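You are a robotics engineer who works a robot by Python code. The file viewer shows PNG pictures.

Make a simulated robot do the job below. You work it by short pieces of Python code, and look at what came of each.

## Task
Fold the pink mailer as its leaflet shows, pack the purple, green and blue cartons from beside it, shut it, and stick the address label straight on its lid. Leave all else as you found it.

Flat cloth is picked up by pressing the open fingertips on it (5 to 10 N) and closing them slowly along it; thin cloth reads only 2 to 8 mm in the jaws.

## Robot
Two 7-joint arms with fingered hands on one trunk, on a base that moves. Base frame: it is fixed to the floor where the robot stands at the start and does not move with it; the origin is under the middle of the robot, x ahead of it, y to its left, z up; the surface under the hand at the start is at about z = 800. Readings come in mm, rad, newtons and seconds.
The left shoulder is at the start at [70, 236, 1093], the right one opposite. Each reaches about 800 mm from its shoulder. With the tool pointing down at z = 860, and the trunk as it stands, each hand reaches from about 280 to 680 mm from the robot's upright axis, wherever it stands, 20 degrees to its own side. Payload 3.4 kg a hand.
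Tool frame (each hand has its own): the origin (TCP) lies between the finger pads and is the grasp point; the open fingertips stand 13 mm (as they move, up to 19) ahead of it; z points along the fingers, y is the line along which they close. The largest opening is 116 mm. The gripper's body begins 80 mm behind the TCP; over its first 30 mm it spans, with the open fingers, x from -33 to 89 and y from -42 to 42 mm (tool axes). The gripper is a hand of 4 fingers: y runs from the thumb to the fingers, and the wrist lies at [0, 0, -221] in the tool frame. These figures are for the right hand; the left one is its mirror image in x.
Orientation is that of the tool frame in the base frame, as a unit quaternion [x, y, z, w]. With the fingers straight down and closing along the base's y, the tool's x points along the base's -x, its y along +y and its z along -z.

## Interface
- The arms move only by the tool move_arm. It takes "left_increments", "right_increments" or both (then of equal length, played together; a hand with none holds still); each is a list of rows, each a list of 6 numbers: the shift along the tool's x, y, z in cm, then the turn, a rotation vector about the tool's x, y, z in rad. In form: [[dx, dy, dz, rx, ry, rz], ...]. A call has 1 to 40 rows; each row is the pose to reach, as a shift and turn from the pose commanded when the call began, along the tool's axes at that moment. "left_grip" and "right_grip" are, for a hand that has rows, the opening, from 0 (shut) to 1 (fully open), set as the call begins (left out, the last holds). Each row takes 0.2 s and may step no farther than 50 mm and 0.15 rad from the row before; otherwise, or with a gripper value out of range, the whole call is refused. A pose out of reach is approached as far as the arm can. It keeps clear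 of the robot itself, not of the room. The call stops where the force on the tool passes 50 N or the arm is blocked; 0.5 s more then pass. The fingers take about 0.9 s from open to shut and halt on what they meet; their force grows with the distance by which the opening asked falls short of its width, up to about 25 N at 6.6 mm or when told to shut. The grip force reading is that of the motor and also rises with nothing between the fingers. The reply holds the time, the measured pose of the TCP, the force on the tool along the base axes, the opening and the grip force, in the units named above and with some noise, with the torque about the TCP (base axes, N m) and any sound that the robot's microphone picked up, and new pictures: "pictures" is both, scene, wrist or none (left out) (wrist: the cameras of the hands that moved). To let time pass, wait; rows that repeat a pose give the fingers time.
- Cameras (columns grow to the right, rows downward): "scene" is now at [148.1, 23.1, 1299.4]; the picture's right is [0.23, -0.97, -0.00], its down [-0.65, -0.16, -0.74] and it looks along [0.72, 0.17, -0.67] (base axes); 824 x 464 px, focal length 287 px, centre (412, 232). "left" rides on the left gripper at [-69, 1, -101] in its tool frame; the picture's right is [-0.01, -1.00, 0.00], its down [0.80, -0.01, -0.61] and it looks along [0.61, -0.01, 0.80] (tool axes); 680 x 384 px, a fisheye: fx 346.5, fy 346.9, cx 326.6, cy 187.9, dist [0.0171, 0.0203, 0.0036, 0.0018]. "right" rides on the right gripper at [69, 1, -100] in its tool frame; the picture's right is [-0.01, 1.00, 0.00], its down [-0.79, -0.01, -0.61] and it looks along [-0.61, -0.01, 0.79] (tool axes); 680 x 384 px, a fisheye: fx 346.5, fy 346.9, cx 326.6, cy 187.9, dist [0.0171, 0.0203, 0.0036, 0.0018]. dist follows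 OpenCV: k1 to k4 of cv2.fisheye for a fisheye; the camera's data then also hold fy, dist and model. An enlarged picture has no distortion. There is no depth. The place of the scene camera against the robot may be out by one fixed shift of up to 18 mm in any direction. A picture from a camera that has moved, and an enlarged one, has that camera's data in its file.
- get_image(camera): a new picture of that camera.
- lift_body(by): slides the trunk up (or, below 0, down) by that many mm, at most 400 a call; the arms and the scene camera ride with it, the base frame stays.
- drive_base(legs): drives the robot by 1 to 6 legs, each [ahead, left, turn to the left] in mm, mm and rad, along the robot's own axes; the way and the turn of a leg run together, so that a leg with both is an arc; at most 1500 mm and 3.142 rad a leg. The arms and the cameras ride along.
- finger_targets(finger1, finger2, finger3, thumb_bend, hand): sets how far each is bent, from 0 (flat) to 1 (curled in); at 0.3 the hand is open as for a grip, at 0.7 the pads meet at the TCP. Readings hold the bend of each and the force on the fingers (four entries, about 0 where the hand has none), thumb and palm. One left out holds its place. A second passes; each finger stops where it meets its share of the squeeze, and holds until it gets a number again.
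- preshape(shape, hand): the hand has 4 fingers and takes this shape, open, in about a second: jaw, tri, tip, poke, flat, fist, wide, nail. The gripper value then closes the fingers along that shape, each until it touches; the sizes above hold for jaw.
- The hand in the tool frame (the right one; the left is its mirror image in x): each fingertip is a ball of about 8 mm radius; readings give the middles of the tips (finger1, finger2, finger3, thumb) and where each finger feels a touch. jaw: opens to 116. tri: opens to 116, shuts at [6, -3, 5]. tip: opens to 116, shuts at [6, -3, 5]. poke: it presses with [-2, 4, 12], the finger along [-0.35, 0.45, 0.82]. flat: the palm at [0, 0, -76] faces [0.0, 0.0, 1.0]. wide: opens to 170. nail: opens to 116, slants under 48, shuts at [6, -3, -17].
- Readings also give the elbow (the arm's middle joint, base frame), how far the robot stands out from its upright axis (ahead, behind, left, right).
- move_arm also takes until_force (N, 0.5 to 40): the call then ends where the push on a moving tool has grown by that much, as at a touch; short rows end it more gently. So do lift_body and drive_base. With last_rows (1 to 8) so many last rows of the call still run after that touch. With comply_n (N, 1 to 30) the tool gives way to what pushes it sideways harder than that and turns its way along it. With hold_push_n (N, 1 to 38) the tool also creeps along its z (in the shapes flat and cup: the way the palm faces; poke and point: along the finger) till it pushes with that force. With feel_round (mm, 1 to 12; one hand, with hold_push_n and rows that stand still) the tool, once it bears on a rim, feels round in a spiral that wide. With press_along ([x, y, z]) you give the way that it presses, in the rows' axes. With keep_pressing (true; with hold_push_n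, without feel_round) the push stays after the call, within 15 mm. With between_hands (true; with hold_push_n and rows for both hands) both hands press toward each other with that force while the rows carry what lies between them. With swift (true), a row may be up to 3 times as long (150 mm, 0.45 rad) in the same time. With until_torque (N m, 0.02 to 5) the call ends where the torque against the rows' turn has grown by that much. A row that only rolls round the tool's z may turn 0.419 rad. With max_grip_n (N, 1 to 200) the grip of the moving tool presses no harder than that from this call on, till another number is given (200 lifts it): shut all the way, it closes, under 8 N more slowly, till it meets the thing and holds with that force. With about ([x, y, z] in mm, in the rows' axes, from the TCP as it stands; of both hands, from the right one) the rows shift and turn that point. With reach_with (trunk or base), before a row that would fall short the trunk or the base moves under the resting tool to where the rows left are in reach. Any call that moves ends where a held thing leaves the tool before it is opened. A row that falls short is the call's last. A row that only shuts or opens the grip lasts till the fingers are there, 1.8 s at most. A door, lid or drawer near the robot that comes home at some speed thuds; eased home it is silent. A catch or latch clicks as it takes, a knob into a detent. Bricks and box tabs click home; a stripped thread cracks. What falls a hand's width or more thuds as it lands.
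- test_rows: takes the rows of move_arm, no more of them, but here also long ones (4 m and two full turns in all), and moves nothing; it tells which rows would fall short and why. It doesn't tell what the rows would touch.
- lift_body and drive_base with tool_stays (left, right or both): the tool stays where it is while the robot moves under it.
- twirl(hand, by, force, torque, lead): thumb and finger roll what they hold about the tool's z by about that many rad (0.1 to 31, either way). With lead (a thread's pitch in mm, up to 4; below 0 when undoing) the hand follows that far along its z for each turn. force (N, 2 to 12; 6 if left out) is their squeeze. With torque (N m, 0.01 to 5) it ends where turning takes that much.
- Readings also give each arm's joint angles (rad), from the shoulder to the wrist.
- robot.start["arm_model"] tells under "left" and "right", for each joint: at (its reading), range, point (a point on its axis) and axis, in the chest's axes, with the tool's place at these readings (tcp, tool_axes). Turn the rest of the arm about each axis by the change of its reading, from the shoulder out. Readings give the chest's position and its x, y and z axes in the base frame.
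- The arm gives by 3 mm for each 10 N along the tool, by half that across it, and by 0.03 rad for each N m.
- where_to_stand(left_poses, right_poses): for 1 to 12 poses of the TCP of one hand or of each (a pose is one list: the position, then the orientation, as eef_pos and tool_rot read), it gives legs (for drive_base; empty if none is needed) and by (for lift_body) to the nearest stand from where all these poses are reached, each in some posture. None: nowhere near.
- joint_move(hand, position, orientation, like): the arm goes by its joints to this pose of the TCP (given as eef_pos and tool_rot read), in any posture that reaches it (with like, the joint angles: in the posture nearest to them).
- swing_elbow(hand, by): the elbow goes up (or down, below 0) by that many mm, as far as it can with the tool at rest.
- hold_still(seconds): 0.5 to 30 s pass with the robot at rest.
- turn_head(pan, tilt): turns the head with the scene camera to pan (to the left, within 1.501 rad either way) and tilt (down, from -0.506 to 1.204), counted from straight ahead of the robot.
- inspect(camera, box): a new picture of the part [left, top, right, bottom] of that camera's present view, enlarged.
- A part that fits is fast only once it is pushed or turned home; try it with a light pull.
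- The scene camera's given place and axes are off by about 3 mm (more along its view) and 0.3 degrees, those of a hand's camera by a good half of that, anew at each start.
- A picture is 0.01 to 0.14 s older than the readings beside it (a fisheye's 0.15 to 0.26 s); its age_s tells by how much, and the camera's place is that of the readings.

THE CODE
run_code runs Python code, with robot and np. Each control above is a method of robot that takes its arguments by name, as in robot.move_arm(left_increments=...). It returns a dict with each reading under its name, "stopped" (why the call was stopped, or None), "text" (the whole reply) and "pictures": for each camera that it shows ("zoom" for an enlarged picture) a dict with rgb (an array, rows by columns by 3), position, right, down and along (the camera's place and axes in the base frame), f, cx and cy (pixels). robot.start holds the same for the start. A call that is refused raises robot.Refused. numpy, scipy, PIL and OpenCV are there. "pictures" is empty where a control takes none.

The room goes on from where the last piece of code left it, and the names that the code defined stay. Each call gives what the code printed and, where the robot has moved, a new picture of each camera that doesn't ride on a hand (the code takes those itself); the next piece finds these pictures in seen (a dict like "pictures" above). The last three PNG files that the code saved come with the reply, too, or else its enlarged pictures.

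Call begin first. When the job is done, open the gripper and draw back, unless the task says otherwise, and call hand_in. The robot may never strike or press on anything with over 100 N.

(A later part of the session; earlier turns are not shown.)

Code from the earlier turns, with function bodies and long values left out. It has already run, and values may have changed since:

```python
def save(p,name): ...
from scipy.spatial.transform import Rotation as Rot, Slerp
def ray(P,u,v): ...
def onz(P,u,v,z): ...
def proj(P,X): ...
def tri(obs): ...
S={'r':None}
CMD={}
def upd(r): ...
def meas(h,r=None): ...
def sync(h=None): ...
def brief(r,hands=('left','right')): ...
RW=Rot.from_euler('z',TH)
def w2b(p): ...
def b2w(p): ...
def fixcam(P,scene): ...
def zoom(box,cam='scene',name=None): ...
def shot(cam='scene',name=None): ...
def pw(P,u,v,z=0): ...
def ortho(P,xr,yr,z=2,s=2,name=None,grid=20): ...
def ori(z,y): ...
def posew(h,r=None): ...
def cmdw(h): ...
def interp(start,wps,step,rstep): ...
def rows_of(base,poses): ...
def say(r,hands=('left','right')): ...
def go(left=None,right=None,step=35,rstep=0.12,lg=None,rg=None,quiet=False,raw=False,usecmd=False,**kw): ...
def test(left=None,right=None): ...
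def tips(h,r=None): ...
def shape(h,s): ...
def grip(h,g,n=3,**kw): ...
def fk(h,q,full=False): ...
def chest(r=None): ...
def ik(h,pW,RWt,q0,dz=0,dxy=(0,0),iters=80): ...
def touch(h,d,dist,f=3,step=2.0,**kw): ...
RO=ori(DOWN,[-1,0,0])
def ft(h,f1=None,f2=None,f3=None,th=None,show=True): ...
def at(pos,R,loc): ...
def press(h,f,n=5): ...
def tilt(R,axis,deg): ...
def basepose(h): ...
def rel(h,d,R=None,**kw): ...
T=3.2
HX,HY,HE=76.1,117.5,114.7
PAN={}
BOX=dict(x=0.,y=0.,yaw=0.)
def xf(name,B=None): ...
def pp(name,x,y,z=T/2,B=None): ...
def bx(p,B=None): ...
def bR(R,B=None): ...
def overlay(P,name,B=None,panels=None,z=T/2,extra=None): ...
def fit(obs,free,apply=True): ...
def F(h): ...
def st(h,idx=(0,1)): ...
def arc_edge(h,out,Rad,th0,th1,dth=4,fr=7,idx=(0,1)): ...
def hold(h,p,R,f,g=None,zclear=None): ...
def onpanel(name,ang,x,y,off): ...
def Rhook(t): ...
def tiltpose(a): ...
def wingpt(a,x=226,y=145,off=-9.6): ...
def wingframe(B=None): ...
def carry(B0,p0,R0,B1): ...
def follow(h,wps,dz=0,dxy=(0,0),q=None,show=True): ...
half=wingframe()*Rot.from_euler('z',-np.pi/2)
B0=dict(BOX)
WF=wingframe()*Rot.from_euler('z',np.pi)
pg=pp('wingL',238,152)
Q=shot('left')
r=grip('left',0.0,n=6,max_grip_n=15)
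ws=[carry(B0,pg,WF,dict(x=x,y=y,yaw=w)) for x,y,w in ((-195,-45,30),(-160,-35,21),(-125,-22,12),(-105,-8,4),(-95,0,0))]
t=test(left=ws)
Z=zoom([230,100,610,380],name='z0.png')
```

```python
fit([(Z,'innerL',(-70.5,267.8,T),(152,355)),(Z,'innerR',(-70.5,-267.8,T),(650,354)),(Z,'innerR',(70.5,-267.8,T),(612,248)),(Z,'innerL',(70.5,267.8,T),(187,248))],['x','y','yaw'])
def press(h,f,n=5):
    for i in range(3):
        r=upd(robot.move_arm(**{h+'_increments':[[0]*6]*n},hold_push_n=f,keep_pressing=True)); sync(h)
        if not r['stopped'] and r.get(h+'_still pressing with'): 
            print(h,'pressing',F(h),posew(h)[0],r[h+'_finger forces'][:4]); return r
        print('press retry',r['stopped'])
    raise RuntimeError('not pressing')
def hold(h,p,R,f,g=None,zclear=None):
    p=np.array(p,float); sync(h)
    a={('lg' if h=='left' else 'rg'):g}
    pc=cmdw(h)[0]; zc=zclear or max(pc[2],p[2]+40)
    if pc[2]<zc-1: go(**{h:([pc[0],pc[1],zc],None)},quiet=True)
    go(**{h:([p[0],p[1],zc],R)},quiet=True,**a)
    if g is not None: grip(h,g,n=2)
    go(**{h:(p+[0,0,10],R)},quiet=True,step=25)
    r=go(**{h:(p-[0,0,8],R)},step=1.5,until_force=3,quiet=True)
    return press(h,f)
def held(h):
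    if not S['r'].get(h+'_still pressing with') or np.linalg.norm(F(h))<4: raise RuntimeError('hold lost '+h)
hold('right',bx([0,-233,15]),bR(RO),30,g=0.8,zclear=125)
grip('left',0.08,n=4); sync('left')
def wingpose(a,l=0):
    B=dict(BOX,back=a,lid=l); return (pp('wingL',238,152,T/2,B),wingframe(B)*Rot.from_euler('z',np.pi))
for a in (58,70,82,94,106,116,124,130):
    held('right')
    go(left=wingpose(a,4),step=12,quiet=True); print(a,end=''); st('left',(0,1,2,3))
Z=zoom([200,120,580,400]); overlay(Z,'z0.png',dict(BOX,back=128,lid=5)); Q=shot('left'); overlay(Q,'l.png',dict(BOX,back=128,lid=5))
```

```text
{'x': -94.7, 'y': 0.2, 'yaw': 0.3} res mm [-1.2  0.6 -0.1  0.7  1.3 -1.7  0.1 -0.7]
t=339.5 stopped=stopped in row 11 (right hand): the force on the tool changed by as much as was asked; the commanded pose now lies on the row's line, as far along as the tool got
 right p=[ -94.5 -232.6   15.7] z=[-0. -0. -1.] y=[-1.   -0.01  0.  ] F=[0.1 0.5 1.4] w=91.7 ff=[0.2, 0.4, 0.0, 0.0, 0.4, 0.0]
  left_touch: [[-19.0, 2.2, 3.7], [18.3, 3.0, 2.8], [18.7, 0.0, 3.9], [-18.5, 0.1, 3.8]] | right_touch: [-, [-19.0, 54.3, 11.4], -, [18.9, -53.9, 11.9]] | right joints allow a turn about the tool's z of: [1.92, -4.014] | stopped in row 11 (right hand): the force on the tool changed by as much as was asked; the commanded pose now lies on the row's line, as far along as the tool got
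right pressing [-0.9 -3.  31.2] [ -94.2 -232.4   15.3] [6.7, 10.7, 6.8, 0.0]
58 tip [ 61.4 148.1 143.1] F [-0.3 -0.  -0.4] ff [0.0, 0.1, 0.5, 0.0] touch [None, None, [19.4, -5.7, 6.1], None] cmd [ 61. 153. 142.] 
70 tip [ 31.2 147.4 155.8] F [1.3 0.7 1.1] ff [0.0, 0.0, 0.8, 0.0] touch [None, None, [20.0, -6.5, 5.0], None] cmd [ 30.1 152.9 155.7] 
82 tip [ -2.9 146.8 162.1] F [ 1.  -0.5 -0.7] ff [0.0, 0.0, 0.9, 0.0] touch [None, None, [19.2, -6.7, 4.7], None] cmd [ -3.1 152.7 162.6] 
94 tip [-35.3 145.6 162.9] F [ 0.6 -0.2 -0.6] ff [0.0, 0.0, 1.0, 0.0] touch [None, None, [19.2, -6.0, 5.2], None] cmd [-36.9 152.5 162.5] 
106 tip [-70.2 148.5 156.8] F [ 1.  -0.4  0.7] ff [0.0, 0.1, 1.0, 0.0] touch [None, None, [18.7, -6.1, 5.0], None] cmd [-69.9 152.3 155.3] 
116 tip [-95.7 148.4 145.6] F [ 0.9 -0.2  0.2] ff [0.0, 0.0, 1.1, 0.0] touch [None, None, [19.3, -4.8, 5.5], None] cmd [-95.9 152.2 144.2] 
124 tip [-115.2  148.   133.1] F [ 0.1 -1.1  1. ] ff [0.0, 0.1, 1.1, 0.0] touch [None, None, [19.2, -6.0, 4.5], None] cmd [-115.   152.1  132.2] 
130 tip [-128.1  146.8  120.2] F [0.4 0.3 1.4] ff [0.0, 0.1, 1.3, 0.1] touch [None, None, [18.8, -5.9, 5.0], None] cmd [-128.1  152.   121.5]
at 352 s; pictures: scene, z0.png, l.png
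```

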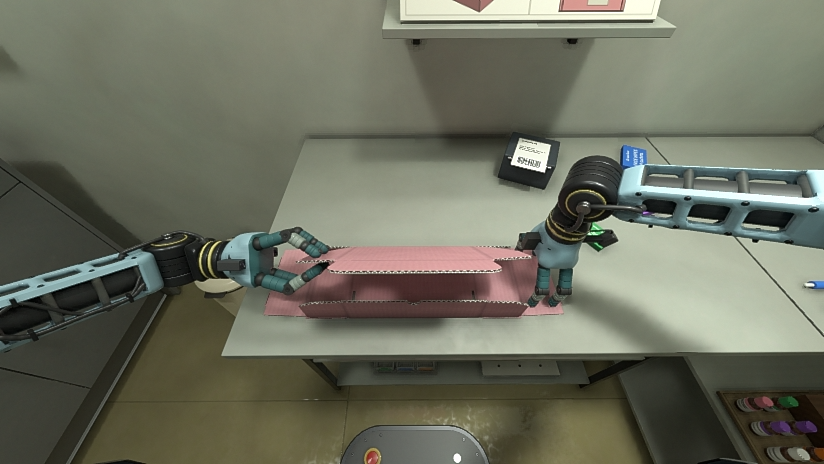

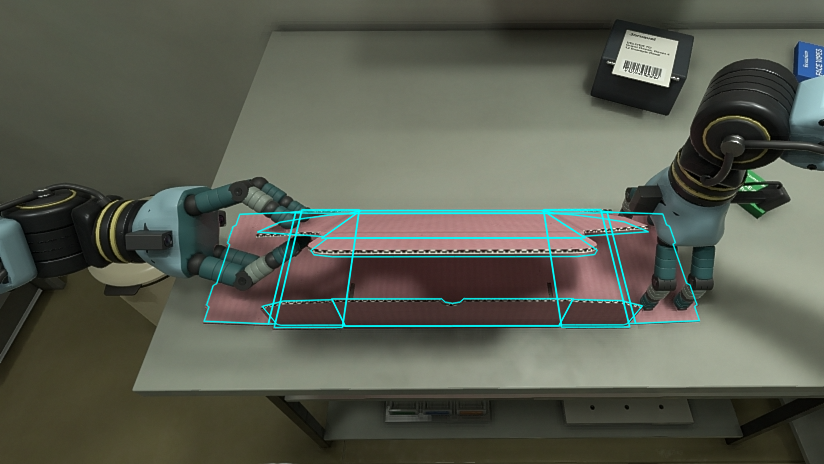

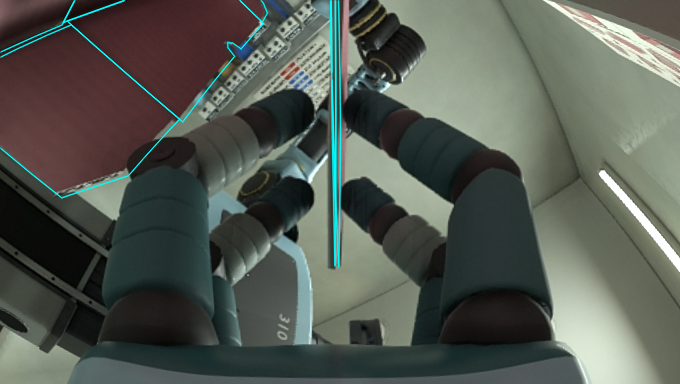

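```python
for a in (120,110,100,95,90):
    go(left=wingpose(a,0),step=12,quiet=True); print(a,end=''); st('left',(0,1,2,3))
grip('left',0.4,n=4)
Z=zoom([200,60,580,400]); overlay(Z,'z0.png',dict(BOX,back=90,lid=0)); Q=shot('left'); overlay(Q,'l.png',dict(BOX,back=90,lid=0))
```

```text
120 tip [-100.   146.5  142.9] F [0.5 0.9 0.1] ff [0.0, 0.0, 0.6, 0.1] touch [None, None, [18.7, -5.0, 5.0], None] cmd [-100.3  152.2  141.8] 
110 tip [-74.3 146.8 151.1] F [ 0.8  0.6 -0.2] ff [0.0, 0.0, 0.3, 0.0] touch [None, None, [19.0, -5.1, 4.4], None] cmd [-74.8 152.3 153.7] 
100 tip [-47.6 147.5 160.4] F [ 0.8 -0.6  0. ] ff [0.1, 0.1, 0.2, 0.0] touch None cmd [-47.5 152.4 161. ] 
95 tip [-33.9 147.7 163.5] F [ 0.4 -0.9 -0.2] ff [0.0, 0.0, 0.1, 0.1] touch None cmd [-33.5 152.5 162.9] 
90 tip [-19.6 147.6 163.2] F [ 0.9 -0.7  0. ] ff [0.0, 0.0, 0.1, 0.0] touch None cmd [-19.4 152.6 163.5]
at 359 s; pictures: scene, z0.png, l.png
```

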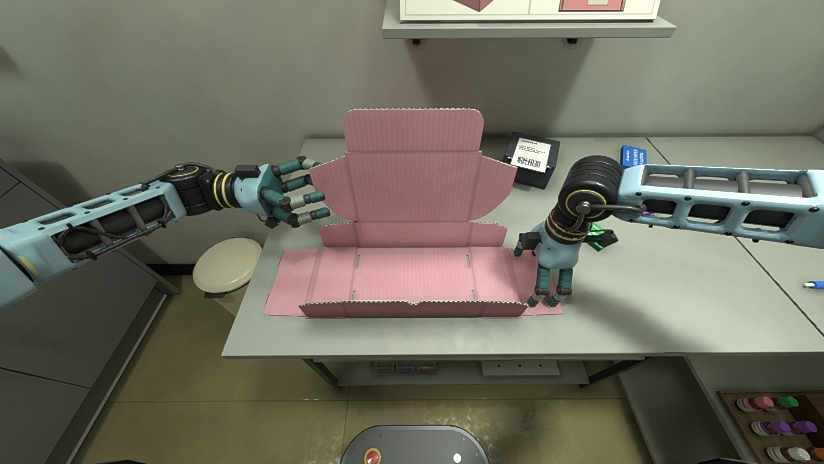

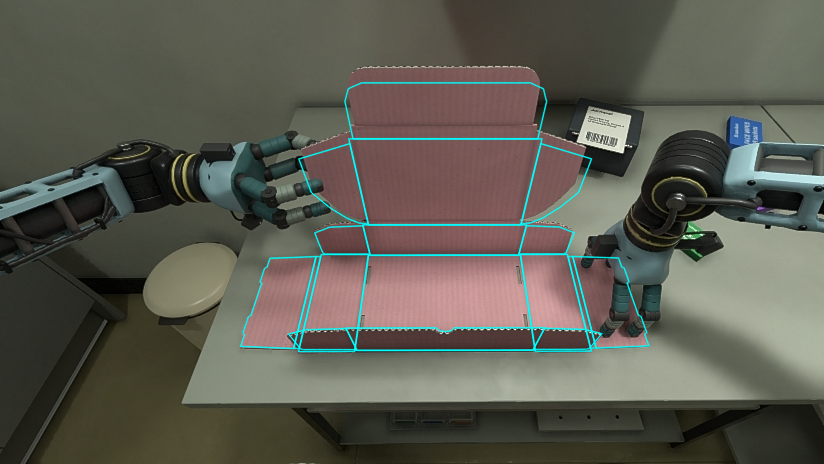

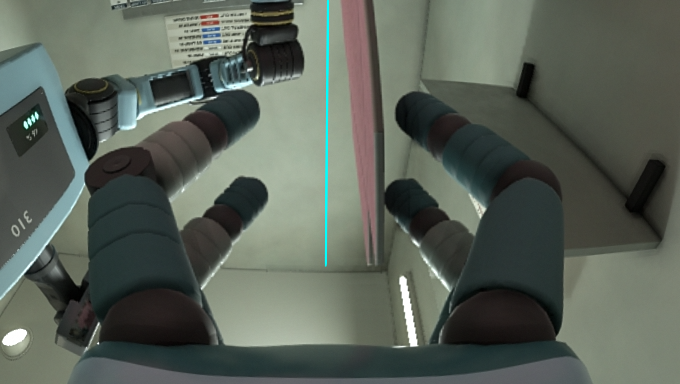

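```python
grip('left',0.08,n=4); held('right')
go(left=[wingpose(a,4) for a in (100,110,120,128,135)],step=12,quiet=True); st('left',(0,1,2,3))
upd(robot.hold_still(seconds=1))
go(left=[wingpose(a,0) for a in (125,112,100,90)],step=12,quiet=True)
grip('left',0.4,n=4)
upd(robot.hold_still(seconds=2))
Z=zoom([200,60,580,400]); overlay(Z,'z0.png',dict(BOX,back=90,lid=0)); Q=shot('left'); overlay(Q,'l.png',dict(BOX,back=90,lid=0))
```

```text
tip [-138.8  150.   111.9] F [0.4 3.5 2.1] ff [3.4, 3.8, 4.4, 0.0] touch [[-18.4, 1.8, 1.1], [18.9, 1.1, 0.8], [19.5, -2.1, 2.4], [-17.9, -1.5, 3.0]] cmd [-138.1  152.   111.5] 
t=367.9 stopped=stopped in row 7 (left hand): the held thing left the tool; the commanded pose is now the measured one
 left p=[-100.2  151.   140.6] z=[ 0. -1.  0.] y=[-0.87 -0.01 -0.5 ] F=[-0.2 -0.3  0.2] w=9.1 ff=[0.0, 0.0, 0.4, 0.0, 0.2, 0.0]
  left_touch: [-, -, [19.0, -6.2, 5.3], -] | right_still pressing with: 30 | right_touch: [[18.1, 60.1, 12.7], [-19.6, 60.1, 11.8], [-18.3, -59.0, 11.9], [18.2, -60.6, 11.7]] | left joints allow a turn about the tool's z of: [2.094, -4.014] | stopped in row 7 (left hand): the held thing left the tool; the commanded pose is now the measured one
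at 372 s; pictures: scene, z0.png, l.png
```

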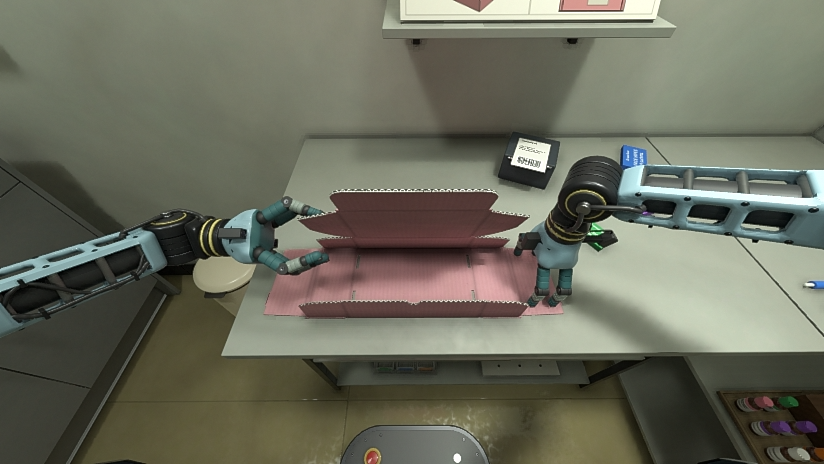

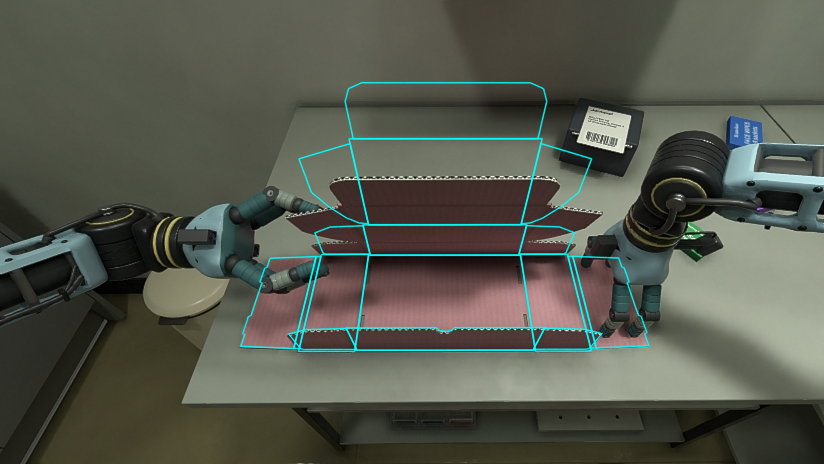

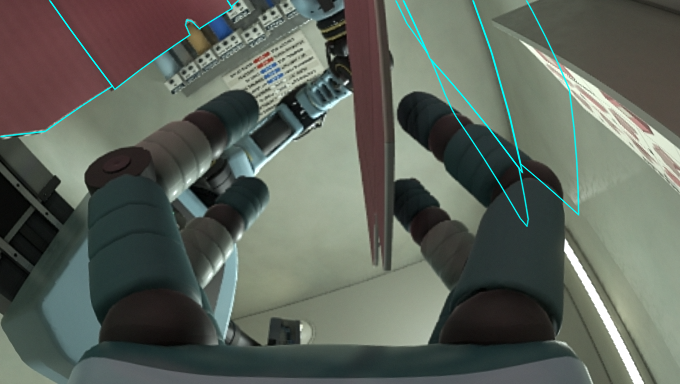

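```python
import re
_go=go
def go(left=None,right=None,step=35,rstep=0.12,lg=None,rg=None,quiet=False,raw=False,usecmd=False,resume=True,strict=True,**kw):
    plan={}; bases={}
    for h,w in (('left',left),('right',right)):
        if w is None: continue
        if isinstance(w,tuple): w=[w]
        b=CMD[h] if usecmd else basepose(h); bases[h]=b
        plan[h]=[(np.array(p,float),R) for p,R in w] if raw else interp((b2w(b[0]),RW.inv()*b[1]),w,step,rstep)
    n=max(len(v) for v in plan.values())
    for h in plan: plan[h]+= [plan[h][-1]]*(n-len(plan[h]))
    i=0; tries=0
    while i<n:
        j=min(n,i+40)
        for h in plan:
            for k in range(i+1,j):
                if (bases[h][1].inv()*RW*plan[h][k][1]).magnitude()>2.6: j=k;break
        a=dict(kw)
        for h in plan: a[h+'_increments']=rows_of(bases[h],plan[h][i:j])
        if i==0:
            if lg is not None: a['left_grip']=float(lg)
            if rg is not None: a['right_grip']=float(rg)
        r=upd(robot.move_arm(**a))
        short='out of reach' in r['text']
        for h in plan:
            tgt=(w2b(plan[h][j-1][0]),RW*plan[h][j-1][1])
            if r['stopped'] or short or 'hold_push_n' in kw or 'comply_n' in kw: sync(h)
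            else: CMD[h]=tgt
            bases[h]=CMD[h]
        if short:
            say(r,list(plan))
            if strict: raise RuntimeError('out of reach')
            break
        if r['stopped']:
            if resume and 'held thing left' in r['stopped'] and tries<4:
                tries+=1; print('(resuming after: held thing left)')
                d=[sum(np.linalg.norm(plan[h][k][0]-cmdw(h)[0])+200*(plan[h][k][1].inv()*cmdw(h)[1]).magnitude() for h in plan) for k in range(i,min(j,i+int(re.search(r'row (\d+)',r['stopped']).group(1))+1))]
                i=i+int(np.argmin(d)); continue
            if strict and 'as much as was asked' not in r['stopped']:
                say(r,list(plan)); raise RuntimeError(r['stopped'])
            break
        i=j
    if not quiet: say(r,list(plan))
    return r
def say(r,hands=('left','right')):
    s='t=%.1f stop=%s'%(r['time'],(r['stopped'] or '')[:90])
    for h in hands:
        p,R=posew(h,r)
        s+='\n %s p=%s z=%s y=%s F=%s w=%.1f ff=%s %s'%(h,p,np.array2string(R.as_matrix()[:,2],precision=2),np.array2string(R.as_matrix()[:,1],precision=2),RW.inv().apply(r[h+'_wrist_force']),r[h+'_grip_width'],r[h+'_finger forces'],r.get(h+'_touch') or '')
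    print(s); extra(r)
def extra(r):
    std=('time','trunk travel','robot x','stands out','chest','head pan','stopped in','left joints allow','right joints allow')+tuple(h+'_'+k for h in('left','right') for k in('eef_pos','tool_rot','wrist_force:','torque','grip_width','finger_force','shape','bend','finger forces','fingertips','joint angles','elbow','touch','mean force','still pressing'))
    ex=[l for l in r['text'].split('\n') if l.strip() and not l.startswith(std)]
    if ex: print('  >> '+' | '.join(ex))
SOUNDS=[]
def upd(r):
    S['r']=r
    for l in r['text'].split('\n'):
        if re.search('sound|click|thud|crack|heard|tear|snap',l,re.I): print('  SOUND:',l); SOUNDS.append((r['time'],l))
    return r
go(left=[wingpose(a,0) for a in (110,100,90)],step=12,quiet=True)
upd(robot.hold_still(seconds=2))
Z=zoom([200,60,580,400]); overlay(Z,'z0.png',dict(BOX,back=90,lid=0)); Q=shot('left'); overlay(Q,'l.png',dict(BOX,back=90,lid=0))
```

```text
at 376 s; pictures: scene, z0.png, l.png
```

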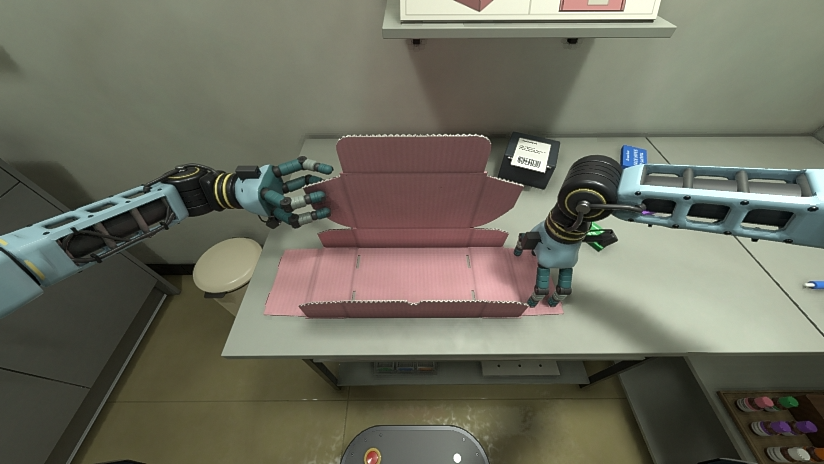

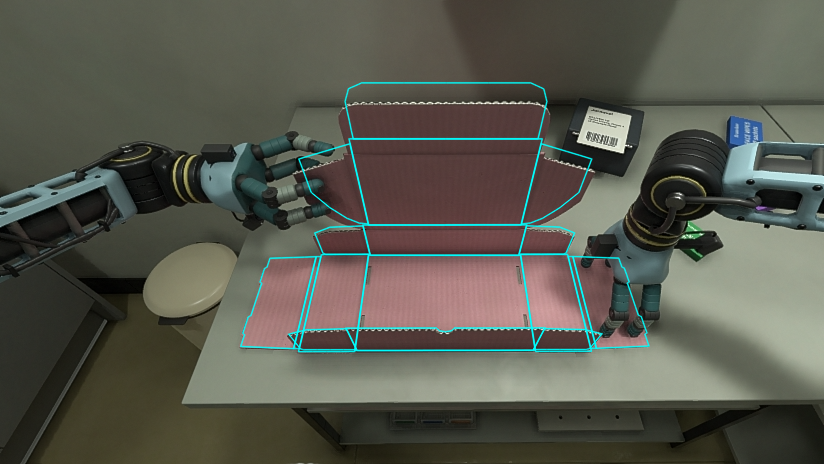

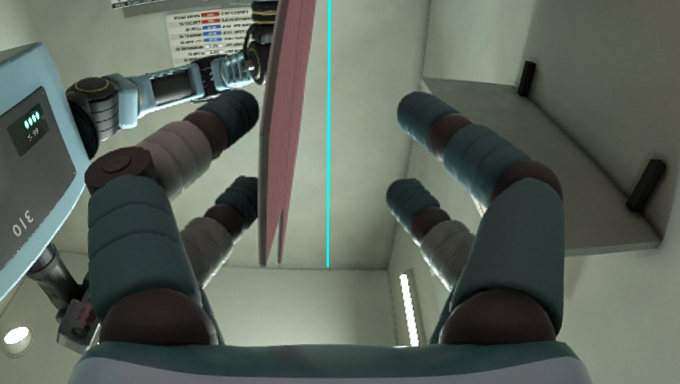

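```python
go(left=[wingpose(98,0)],step=12,quiet=True,lg=0.8)
upd(robot.hold_still(seconds=1.5))
Z=zoom([200,60,580,400],name='z0.png'); Q=shot('left'); overlay(Q,'l.png',dict(BOX,back=98,lid=0))
```

```text
at 378 s; pictures: scene, z0.png, l.png
```

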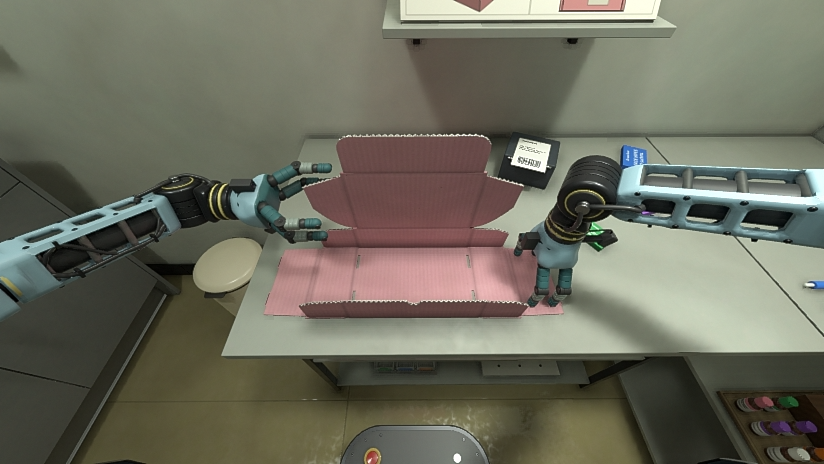

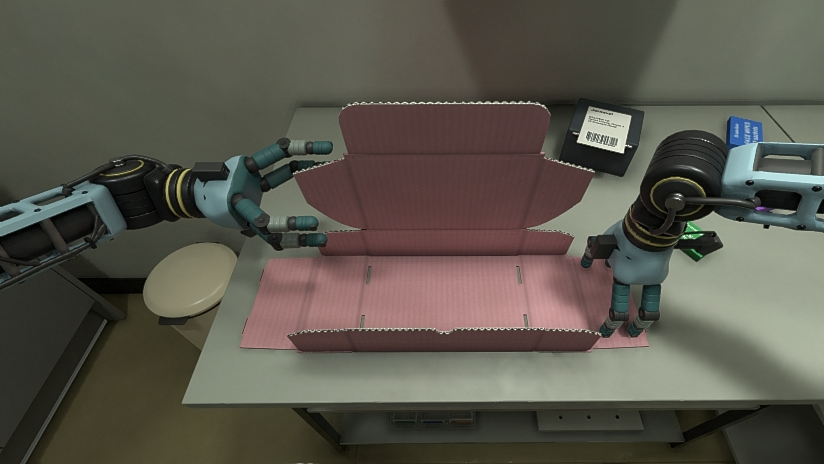

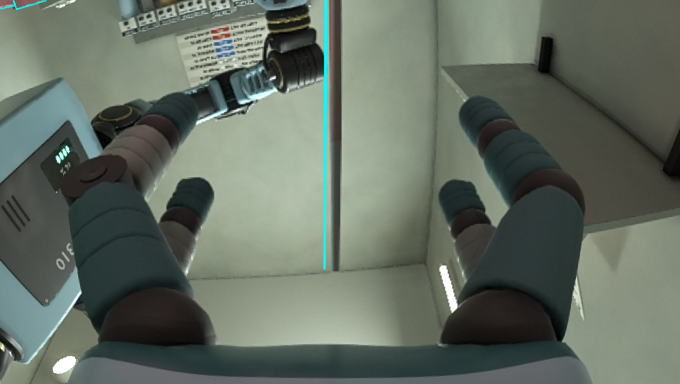

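```python
def unbend(a,t=1.0):
    go(left=[wingpose(96,0)],step=12,quiet=True,lg=0.15); grip('left',0.15,n=2); held('right')
    go(left=[wingpose(b,-3) for b in (85,75,a)],step=12,quiet=True); st('left',(0,1,2,3))
    upd(robot.hold_still(seconds=t))
    go(left=[wingpose(b,0) for b in (75,83,90)],step=12,quiet=True)
    grip('left',0.6,n=4)
    upd(robot.hold_still(seconds=2))
unbend(62)
Z=zoom([200,60,580,400]); overlay(Z,'z0.png',dict(BOX,back=90,lid=0)); Q=shot('left'); overlay(Q,'l.png',dict(BOX,back=90,lid=0))
```

```text
tip [ 58.7 146.4 142.2] F [-0.2  0.3  0.6] ff [0.0, 0.2, 0.1, 0.1] touch None cmd [ 60.7 153.  142.3]
at 389 s; pictures: scene, z0.png, l.png
```

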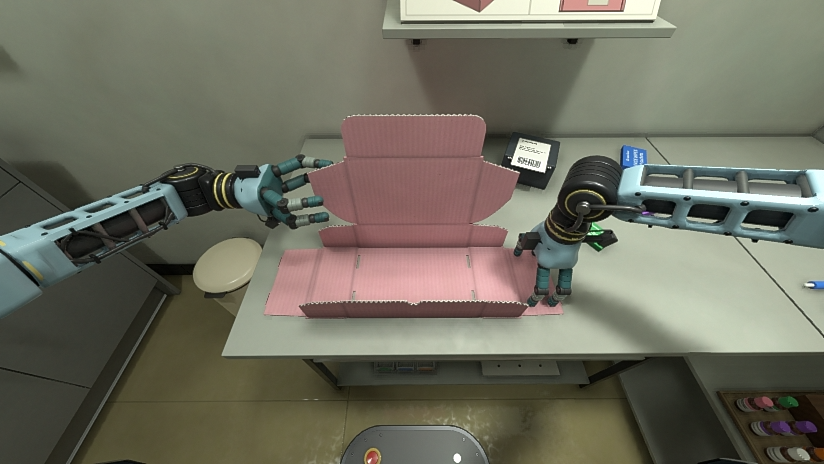

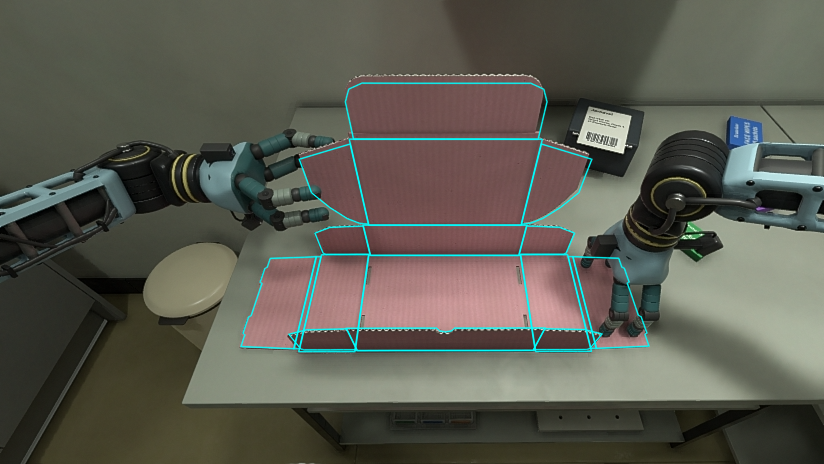

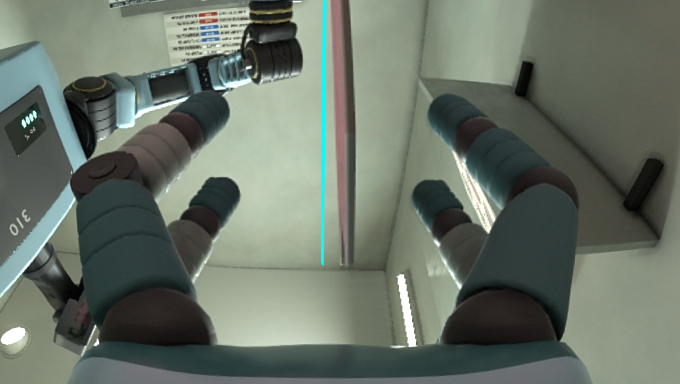

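```python
BOX.update(back=87.5,lid=0)
go(left=(pp('wingL',238,250),None),quiet=True)
SH={}
for s in ('poke','tip','tri','fist','flat'):
    r=shape('left',s); r=upd(robot.hold_still(seconds=1.0)); SH[s]=np.array(r['left_fingertips']); print(s,r['left_fingertips'],r['left_bend'],r['left_grip_width'])
    if s in('poke','flat','fist'): zoom([170,130,330,250],name='z_%s.png'%s)
```

```text
poke [[-18.5, 11.8, -21.5], [18.8, 13.6, -20.8], [20.1, -12.9, -19.6], [-0.9, 0.7, 5.7]] [0.73, 0.73, 0.73, 0.3] 0.0
tip [[-19.0, 65.8, 4.4], [18.9, 65.5, 4.6], [18.8, -66.0, 5.2], [-19.4, -66.5, 4.6]] [0.29, 0.3, 0.3, 0.23] 116.0
tri [[-19.0, 65.8, 4.4], [18.9, 65.5, 4.6], [18.8, -66.0, 5.2], [-19.4, -66.5, 4.6]] [0.29, 0.3, 0.3, 0.23] 116.0
fist [[-18.9, -28.4, -18.1], [19.1, -15.2, -10.9], [18.6, -18.1, 7.0], [-19.0, -36.1, 11.8]] [0.91, 0.84, 0.62, 0.31] 0.0
flat [[-19.0, 29.1, 14.9], [19.0, 9.6, 13.8], [19.2, -9.9, 13.5], [-19.0, 19.3, 3.1]] [0.52, 0.64, 0.63, 0.0] 0.0
at 401 s; pictures: scene, z_poke.png, z_fist.png, z_flat.png
```

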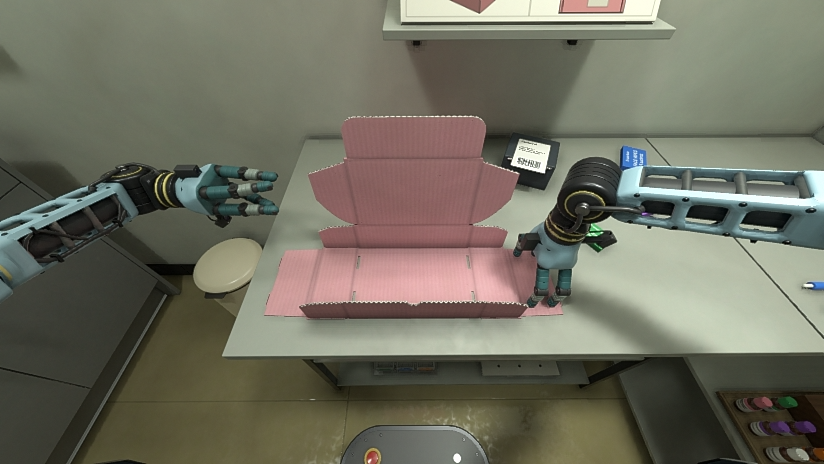

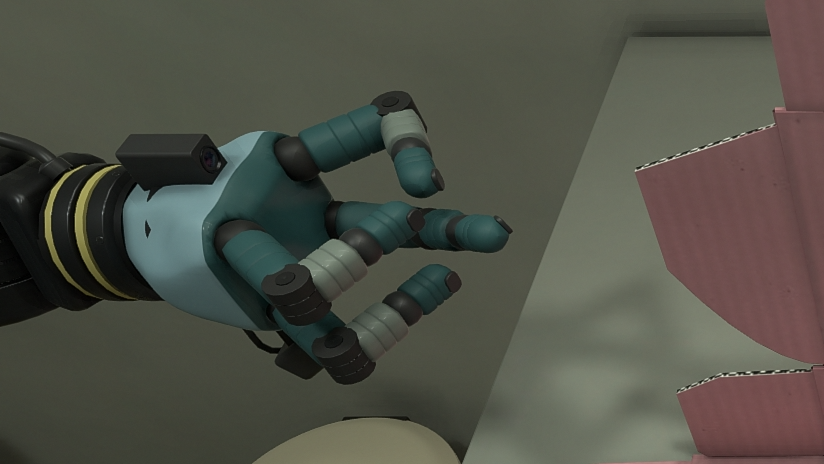

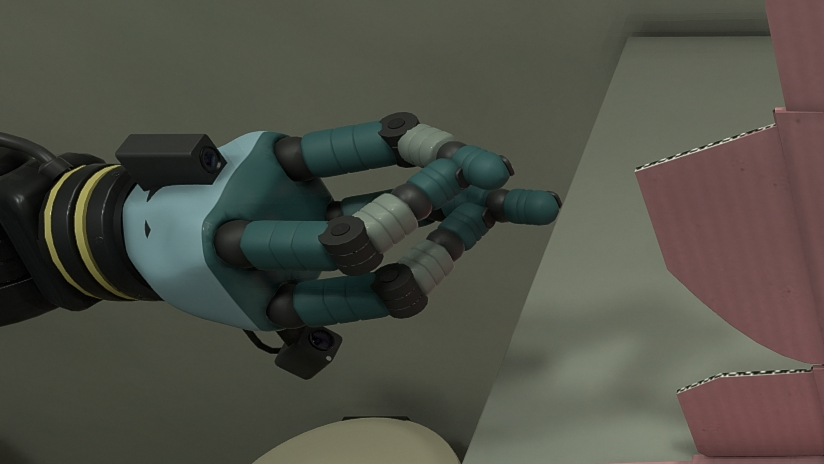

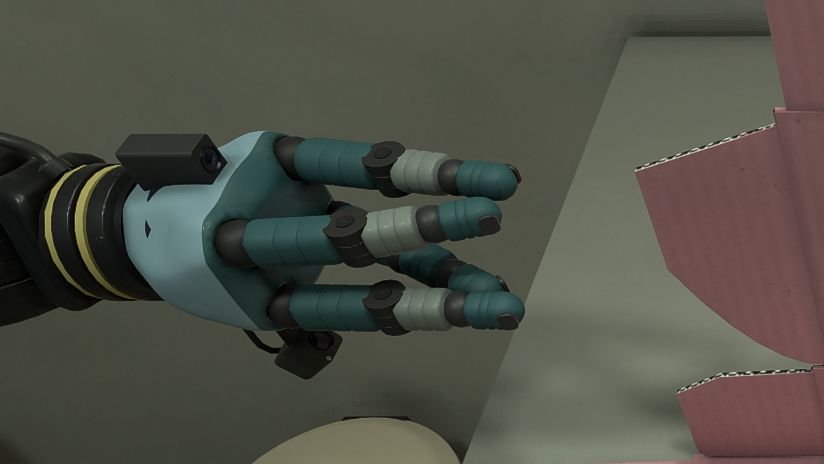

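```python
from matplotlib.path import Path as MPath
```

```text
Traceback (most recent call last):
  File "code57", line 2, in <module>
    from matplotlib.path import Path as MPath
ModuleNotFoundError: No module named 'matplotlib'
at 401 s; pictures: none, as the robot has not moved
```

```python
def jawtips(h,w,z=5):
    m=-1 if h=='left' else 1; y=w/2+8
    return np.array([[19*m,y,z],[-19*m,y,z],[-19*m,-y,z],[19*m,-y,z]],float)
def handpts(h,tp):
    m=-1 if h=='left' else 1
    P=[];Rr=[];N=[]
    def add(ps,r,n):
        for p in ps: P.append(p);Rr.append(r);N.append(n)
    for i,t in enumerate(np.array(tp,float)):
        s=1 if i<2 else -1; b=np.array([19*m*(1 if i in(0,3) else -1),28*s,-82.])
        d=t-b; Ld=np.linalg.norm(d); u=d/Ld; Ld=min(Ld,97.9)
        a=(48**2-50**2+Ld**2)/(2*Ld); o=np.sqrt(max(48**2-a*a,0)); n=np.array([0,u[2],-u[1]])*s; n/=np.linalg.norm(n)
        k=b+u*a+n*o
        add([t],8,'tip%d'%i); add(np.linspace(t,k,9)[1:-1],8,'dist%d'%i); add([k],11,'knuckle%d'%i); add(np.linspace(k,b,8)[1:],10,'prox%d'%i)
    def box(lo,hi,r,n):
        g=[np.linspace(l+r,u-r,max(2,int((u-l)/10))) for l,u in zip(lo,hi)]
        add([(x*m,y,z) for x in g[0] for y in g[1] for z in g[2] if x in(g[0][0],g[0][-1]) or y in(g[1][0],g[1][-1]) or z in(g[2][0],g[2][-1])],r,n)
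    box((-33,-42,-135),(33,42,-76),8,'palm'); box((53,-16,-122),(89,16,-84),6,'cam'); box((30,-8,-125),(60,8,-108),6,'cam'); box((-56,-12,-128),(-30,14,-82),5,'cam2')
    add([(0,0,z) for z in(-145,-160,-175)],36,'wrist'); add([(0,0,-200),(0,0,-221)],50,'wrist')
    return np.array(P,float),np.array(Rr,float),np.array(N)
def polydist(o,q):
    o=np.array(o,float); a=o; b=np.roll(o,-1,0); d=b-a
    t=np.clip(((q[:,None]-a)*d).sum(2)/(d*d).sum(1),0,1)
    dd=np.linalg.norm(q[:,None]-(a+t[...,None]*d),axis=2).min(1)
    c=((a[:,1]>q[:,None,1])!=(b[:,1]>q[:,None,1]))&(q[:,None,0]<d[:,0]*(q[:,None,1]-a[:,1])/np.where(d[:,1]==0,1e-9,d[:,1])+a[:,0])
    return np.where(c.sum(1)%2==1,0,dd)
def clear(h,pose,tp,B=None,thr=6,skip=()):
    p,R=pose; P,Rr,N=handpts(h,tp); Wp=p+R.apply(P); out=[]
    for n in PAN:
        if n in skip: continue
        Rm,t=xf(n,B); q=(Wp-t)@Rm
        d=np.hypot(polydist(PAN[n][3],q[:,:2]),q[:,2]-T/2)-T/2-Rr
        seen=set()
        for i in np.argsort(d):
            if d[i]>thr or len(seen)>2: break
            if N[i] not in seen: seen.add(N[i]); out.append('%s/%s:%.0f'%(n,N[i],d[i]))
    d=Wp[:,2]-Rr; i=d.argmin()
    if d[i]<thr: out.append('table/%s:%.0f'%(N[i],d[i]))
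    return ' '.join(out)
def aim(psi,pitch,s,yv):
    # pointing inward for side s (+1 left), psi=90 straight in, <90 toward the back wall; yv: 'up','down','+x','-x'
    ps,pt=np.radians([psi,pitch]); z=np.array([np.cos(ps)*np.cos(pt),-s*np.sin(ps)*np.cos(pt),-np.sin(pt)])
    up=np.array([np.cos(ps)*np.sin(pt),-s*np.sin(ps)*np.sin(pt),np.cos(pt)]); xs=np.array([np.sin(ps),s*np.cos(ps),0])
    return bR(ori(z,{'up':up,'down':-up,'+x':xs,'-x':-xs}[yv]))
def earpose(h,s,fb,phi,psi,pitch=35,r=55,zc=32):
    n='ear'+fb+('L' if s>0 else 'R'); B=dict(BOX); B[n]=phi; R=aim(psi,pitch,s,'up'); sg=1 if fb=='B' else -1
    tp=jawtips(h,0); Wt=R.apply(tp); eX=bR(Rot.identity()).apply([1,0,0])
    idx=[i for i in (0,1) if (Wt[i]-Wt.mean(0))@eX*sg<0]
    c=pp(n,sg*(HX+zc+7),s*(HE+r),T/2-9.6,B)
    return at(c,R,tp[idx[0]]),B
for fb,sched in (('F',[(-12,90),(0,90),(20,92),(40,96),(60,100),(80,105),(95,108)]),('B',[(-12,90),(0,90),(20,88),(40,84),(60,80),(80,75),(95,72)])):
    for phi,psi in sched:
        ps,B=earpose('left',1,fb,phi,psi)
        if fb=='B': B['earFL']=60
        if phi<0: B['ear'+fb+'L']=0
        print(fb,phi,ps[0],clear('left',ps,jawtips('left',0),B))
```

```text
F -12 [-213.   174.8   36.1] 
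F 0 [-201.8  178.    36.5] earFL/dist1:-1 earFL/tip1:-0 earFL/tip2:1
F 20 [-182.1  178.8   37.3] earFL/tip1:0 earFL/dist1:0 earFL/tip2:3
F 40 [-163.2  173.5   38. ] earFL/tip1:0 earFL/dist1:1 earFL/tip2:6
F 60 [-147.6  162.3   38.5] earFL/tip1:0 earFL/dist1:1
F 80 [-136.7  147.    38.9] earFL/tip1:0 earFL/dist1:2
F 95 [-132.8  133.6   39. ] earFL/tip1:-0 earFL/dist1:2
B -12 [ 22. 176.  36.] 
B 0 [ 10.8 179.1  36.5] earBL/dist0:-1 earBL/tip0:0 earBL/tip3:1
B 20 [ -8.9 179.7  37.3] earBL/tip0:-0 earBL/dist0:0 earBL/tip3:3
B 40 [-27.8 174.2  38.1] earBL/tip0:-0 earBL/dist0:1 earBL/tip3:6
B 60 [-43.3 162.8  38.7] earBL/tip0:0 earBL/dist0:1
B 80 [-54.  147.4  39.2] earBL/tip0:0 earBL/dist0:2
B 95 [-57.8 134.   39.3] earBL/tip0:-0 earBL/dist0:2
at 401 s; pictures: none, as the robot has not moved
```

```python
shape('left','jaw'); grip('left',0.02,n=5)
SF=[(-14,90),(0,90),(20,92),(40,96),(60,100),(80,105),(97,108)]; SB=[(-14,90),(0,90),(20,88),(40,84),(60,80),(80,75),(97,72)]
def dense(s):
    s=np.array(s,float); ph=np.arange(s[0,0],s[-1,0]+0.1,(s[-1,0]-s[0,0])/12); return list(zip(ph,np.interp(ph,s[:,0],s[:,1])))
def earpath(h,s,fb): return [earpose(h,s,fb,a,b)[0] for a,b in dense(SF if fb=='F' else SB)]
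pa=earpath('left',1,'F')
pre=[(bx([-20,270,130]),pa[0][1]),(pa[0][0]+[0,50,70],pa[0][1]),pa[0]]
t=test(left=pre+pa[1:])
if 'every row' in t['text']:
    go(left=pre,quiet=True); held('right')
    for p in pa[1:]:
        go(left=p,step=6,quiet=True); st('left',(1,))
    Q=shot('left'); overlay(Q,'l.png',dict(BOX,earFL=97),panels=['front','earFL','base'])
    rel('left',[0,60,30],step=12,quiet=True)
Z=zoom([240,180,440,340],name='z0.png')
```

```text
every row is in reach
left fingertips at the last pose, as now bent (base frame): [[421.0, 232.0, 845.0], [459.0, 231.0, 844.0], [459.0, 242.0, 830.0], [421.0, 242.0, 830.0]]
 tip [-187.1  167.9   42.2] F [-0.4  0.4  0.5] ff [0.1, 0.0, 0.0, 0.0] touch None cmd [-206.3  177.    36.3] 
 tip [-176.9  169.2   43.4] F [-0.1 -0.7  0.3] ff [0.1, 0.6, 0.1, 0.0] touch [None, [26.9, 22.2, -11.4], None, None] cmd [-197.4  178.8   36.7] 
 tip [-168.2  170.9   42.1] F [-1.3  1.5 -0.6] ff [0.0, 0.9, 0.0, 0.0] touch [None, [26.6, 10.9, 4.1], None, None] cmd [-188.3  179.3   37. ] 
 tip [-160.4  167.4   43.2] F [-1.9 -0.2 -0.3] ff [0.1, 1.1, 0.0, 0.1] touch [None, [23.9, 9.8, 11.0], None, None] cmd [-179.2  178.4   37.4] 
 tip [-151.2  167.1   42.3] F [-0.9  0.4 -0.5] ff [0.0, 1.5, 0.0, 0.1] touch [None, [23.4, 10.1, 13.8], None, None] cmd [-170.3  176.3   37.7] 
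 tip [-145.1  165.    40.8] F [-1.   0.5  0.8] ff [0.1, 0.9, 0.0, 0.0] touch [None, [23.7, 10.1, 14.0], None, None] cmd [-161.9  172.8   38. ] 
 tip [-138.7  157.    42.1] F [-0.8  0.9 -1.6] ff [0.0, 1.1, 0.0, 0.1] touch [None, [23.1, 10.1, 13.6], None, None] cmd [-154.3  168.1   38.3] 
 tip [-130.9  151.4   41.6] F [-1.4  0.7 -0.2] ff [0.0, 1.4, 0.1, 0.0] touch [None, [23.2, 10.6, 14.0], None, None] cmd [-147.6  162.3   38.5] 
 tip [-124.9  144.2   42.2] F [-0.   0.6 -0.8] ff [0.0, 0.8, 0.0, 0.0] touch [None, [23.1, 10.6, 13.8], None, None] cmd [-141.8  155.7   38.7] 
 tip [-121.2  134.5   44.6] F [-0.2  1.2 -0.4] ff [0.0, 0.8, 0.0, 0.0] touch [None, [22.2, 10.2, 13.8], None, None] cmd [-137.3  148.3   38.9] 
 tip [-120.9  123.5   41.7] F [-0.5  0.9  0.2] ff [0.0, 0.7, 0.1, 0.1] touch [None, [22.5, 10.8, 14.6], None, None] cmd [-134.3  140.1   39. ] 
 tip [-116.9  118.5   43.7] F [0.  1.8 1. ] ff [0.0, 0.6, 0.0, 0.0] touch [None, [23.0, 10.1, 13.9], None, None] cmd [-132.7  131.7   39. ]
at 425 s; pictures: scene, l.png, z0.png
```

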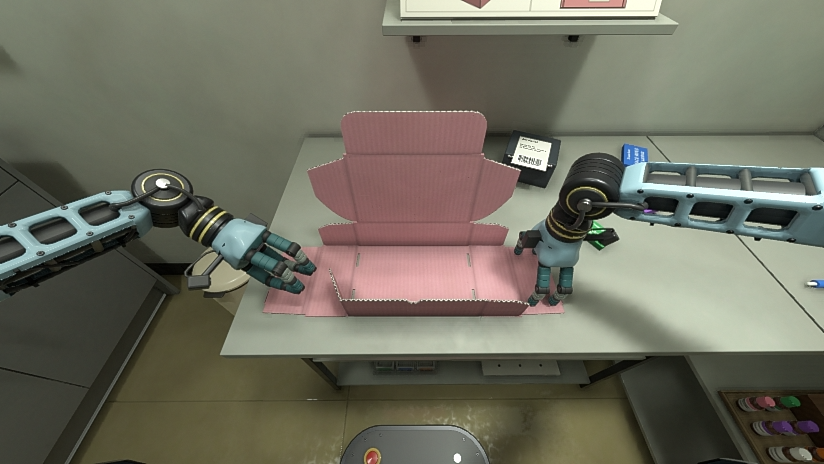

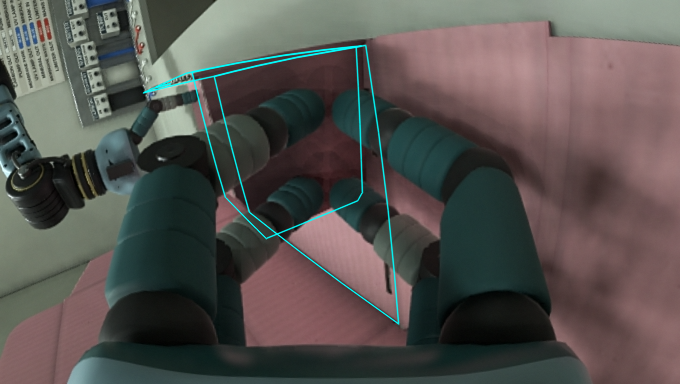

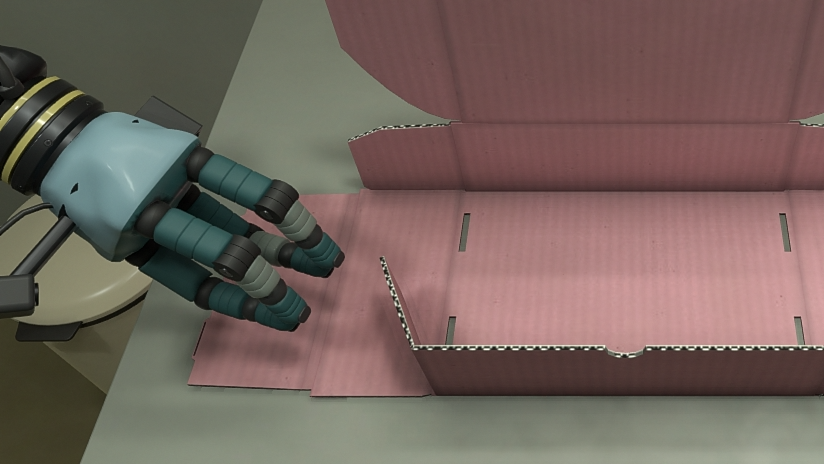

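```python
BOX['earFL']=62
pb=earpath('left',1,'B')
pre=[(bx([-20,240,60]),pb[0][1]),(pb[0][0]+[0,55,15],pb[0][1]),pb[0]]
t=test(left=pre+pb[1:])
if 'every row' in t['text']:
    go(left=pre,quiet=True,step=25); held('right')
    go(left=pb[1:],step=5,quiet=True); st('left',(0,))
    Q=shot('left'); overlay(Q,'l.png',dict(BOX,earBL=97),panels=['back','earBL','base'])
    rel('left',[0,70,30],step=12,quiet=True)
BOX['earBL']=62
Z=zoom([240,180,440,340]); overlay(Z,'z0.png')
def both_ears(h,s,y,w=50,pitch=40,zc=36):
    R=aim(90,pitch,s,'-x'); return at(bx([0,s*y,zc]),R,[0,0,5])
for y in (190,170,150,130,120,110,100,95,90):
    ps=both_ears('left',1,y)
    for phi in range(62,150):
        c=clear('left',ps,jawtips('left',50),dict(BOX,earFL=phi,earBL=phi),thr=0)
        if 'earFL' not in c: break
    print(y,phi,clear('left',ps,jawtips('left',50),dict(BOX,earFL=phi,earBL=phi),thr=8))
```

```text
every row is in reach
left fingertips at the last pose, as now bent (base frame): [[501.0, 245.0, 845.0], [532.0, 267.0, 844.0], [526.0, 275.0, 830.0], [496.0, 253.0, 830.0]]
 tip [-71.5 116.1  45.9] F [ 1.2  1.4 -0.5] ff [0.7, 0.0, 0.0, 0.0] touch [[-22.8, 10.8, 13.4], None, None, None] cmd [-57.9 132.1  39.3] 
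190 62 
170 62 earFL/tip1:7 earBL/tip2:7
150 74 earFL/tip1:0 earFL/dist1:5 earBL/tip2:0 earBL/dist2:5
130 99 earFL/tip1:0 earFL/dist1:4 earBL/tip2:1 earBL/dist2:4
120 111 earFL/tip1:0 earFL/dist1:3 earBL/tip2:0 earBL/dist2:3
110 123 earFL/tip1:1 earFL/dist1:3 earBL/tip2:1 earBL/dist2:3
100 132 earFL/tip1:0 earFL/dist1:2 earBL/tip2:1 earBL/dist2:2
95 136 earFL/tip1:1 earFL/dist1:2 earBL/tip2:1 earBL/dist2:2
90 139 earFL/tip1:0 earFL/dist1:1 earFL/knuckle1:8 earBL/tip2:0 earBL/dist2:1 earBL/knuckle2:8
at 435 s; pictures: scene, l.png, z0.png
```

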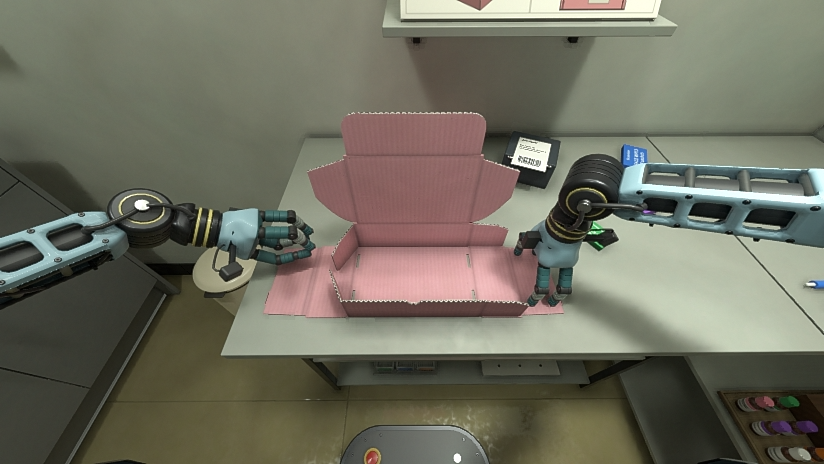

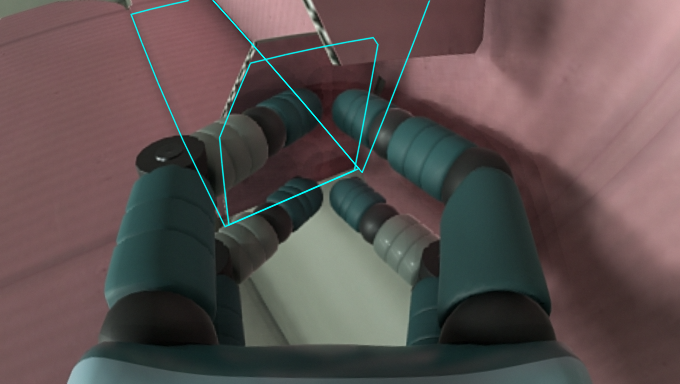

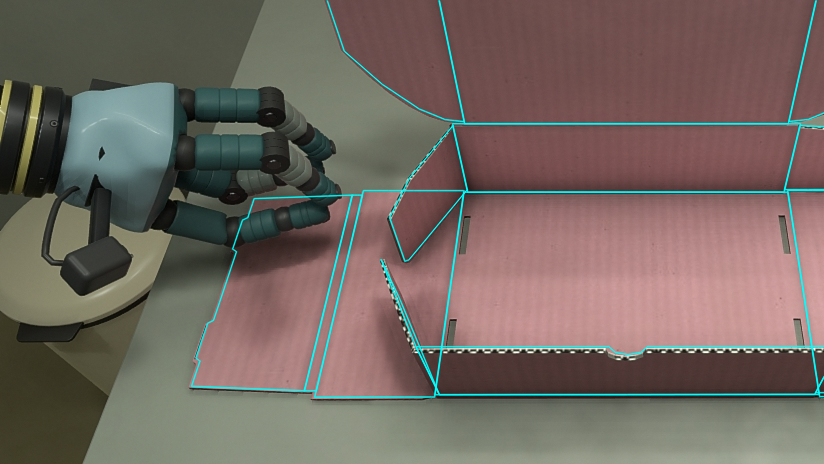

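```python
ps=[both_ears('left',1,y) for y in (190,107)]
pre=[(bx([0,230,90]),None),(bx([0,230,90]),ps[0][1]),ps[0]]
print(clear('left',pre[1],jawtips('left',50)))
t=test(left=[(p,R or cmdw('left')[1]) for p,R in pre]+ps[1:])
if 'every row' in t['text']:
    go(left=pre,quiet=True,lg=50/116); held('right')
    go(left=ps[1],step=6); 
    Z=zoom([240,180,440,340]); overlay(Z,'z0.png',dict(BOX,earFL=125,earBL=125),panels=['front','back','earFL','earBL'])
    go(left=both_ears('left',1,175),step=12,quiet=True)
    upd(robot.hold_still(seconds=1.5))
BOX.update(earFL=88,earBL=88)
Z=zoom([280,180,440,340]); overlay(Z,'z1.png',panels=['front','back','earFL','earBL','base'])
```

```text
every row is in reach
left fingertips at the last pose, as now bent (base frame): [[471.0, 238.0, 823.0], [479.0, 214.0, 851.0], [496.0, 219.0, 851.0], [488.0, 242.0, 822.0]]
t=443.0 stop=
 left p=[-96.3 113.2  40.2] z=[ 0.01 -0.77 -0.64] y=[-1.   -0.01 -0.  ] F=[ 0.9  2.1 -0.4] w=50.0 ff=[0.0, 1.0, 1.1, 0.0, 0.0, 0.0] [None, [22.7, 36.1, 14.2], [23.2, -35.6, 14.5], None]
at 446 s; pictures: scene, z0.png, z1.png
```

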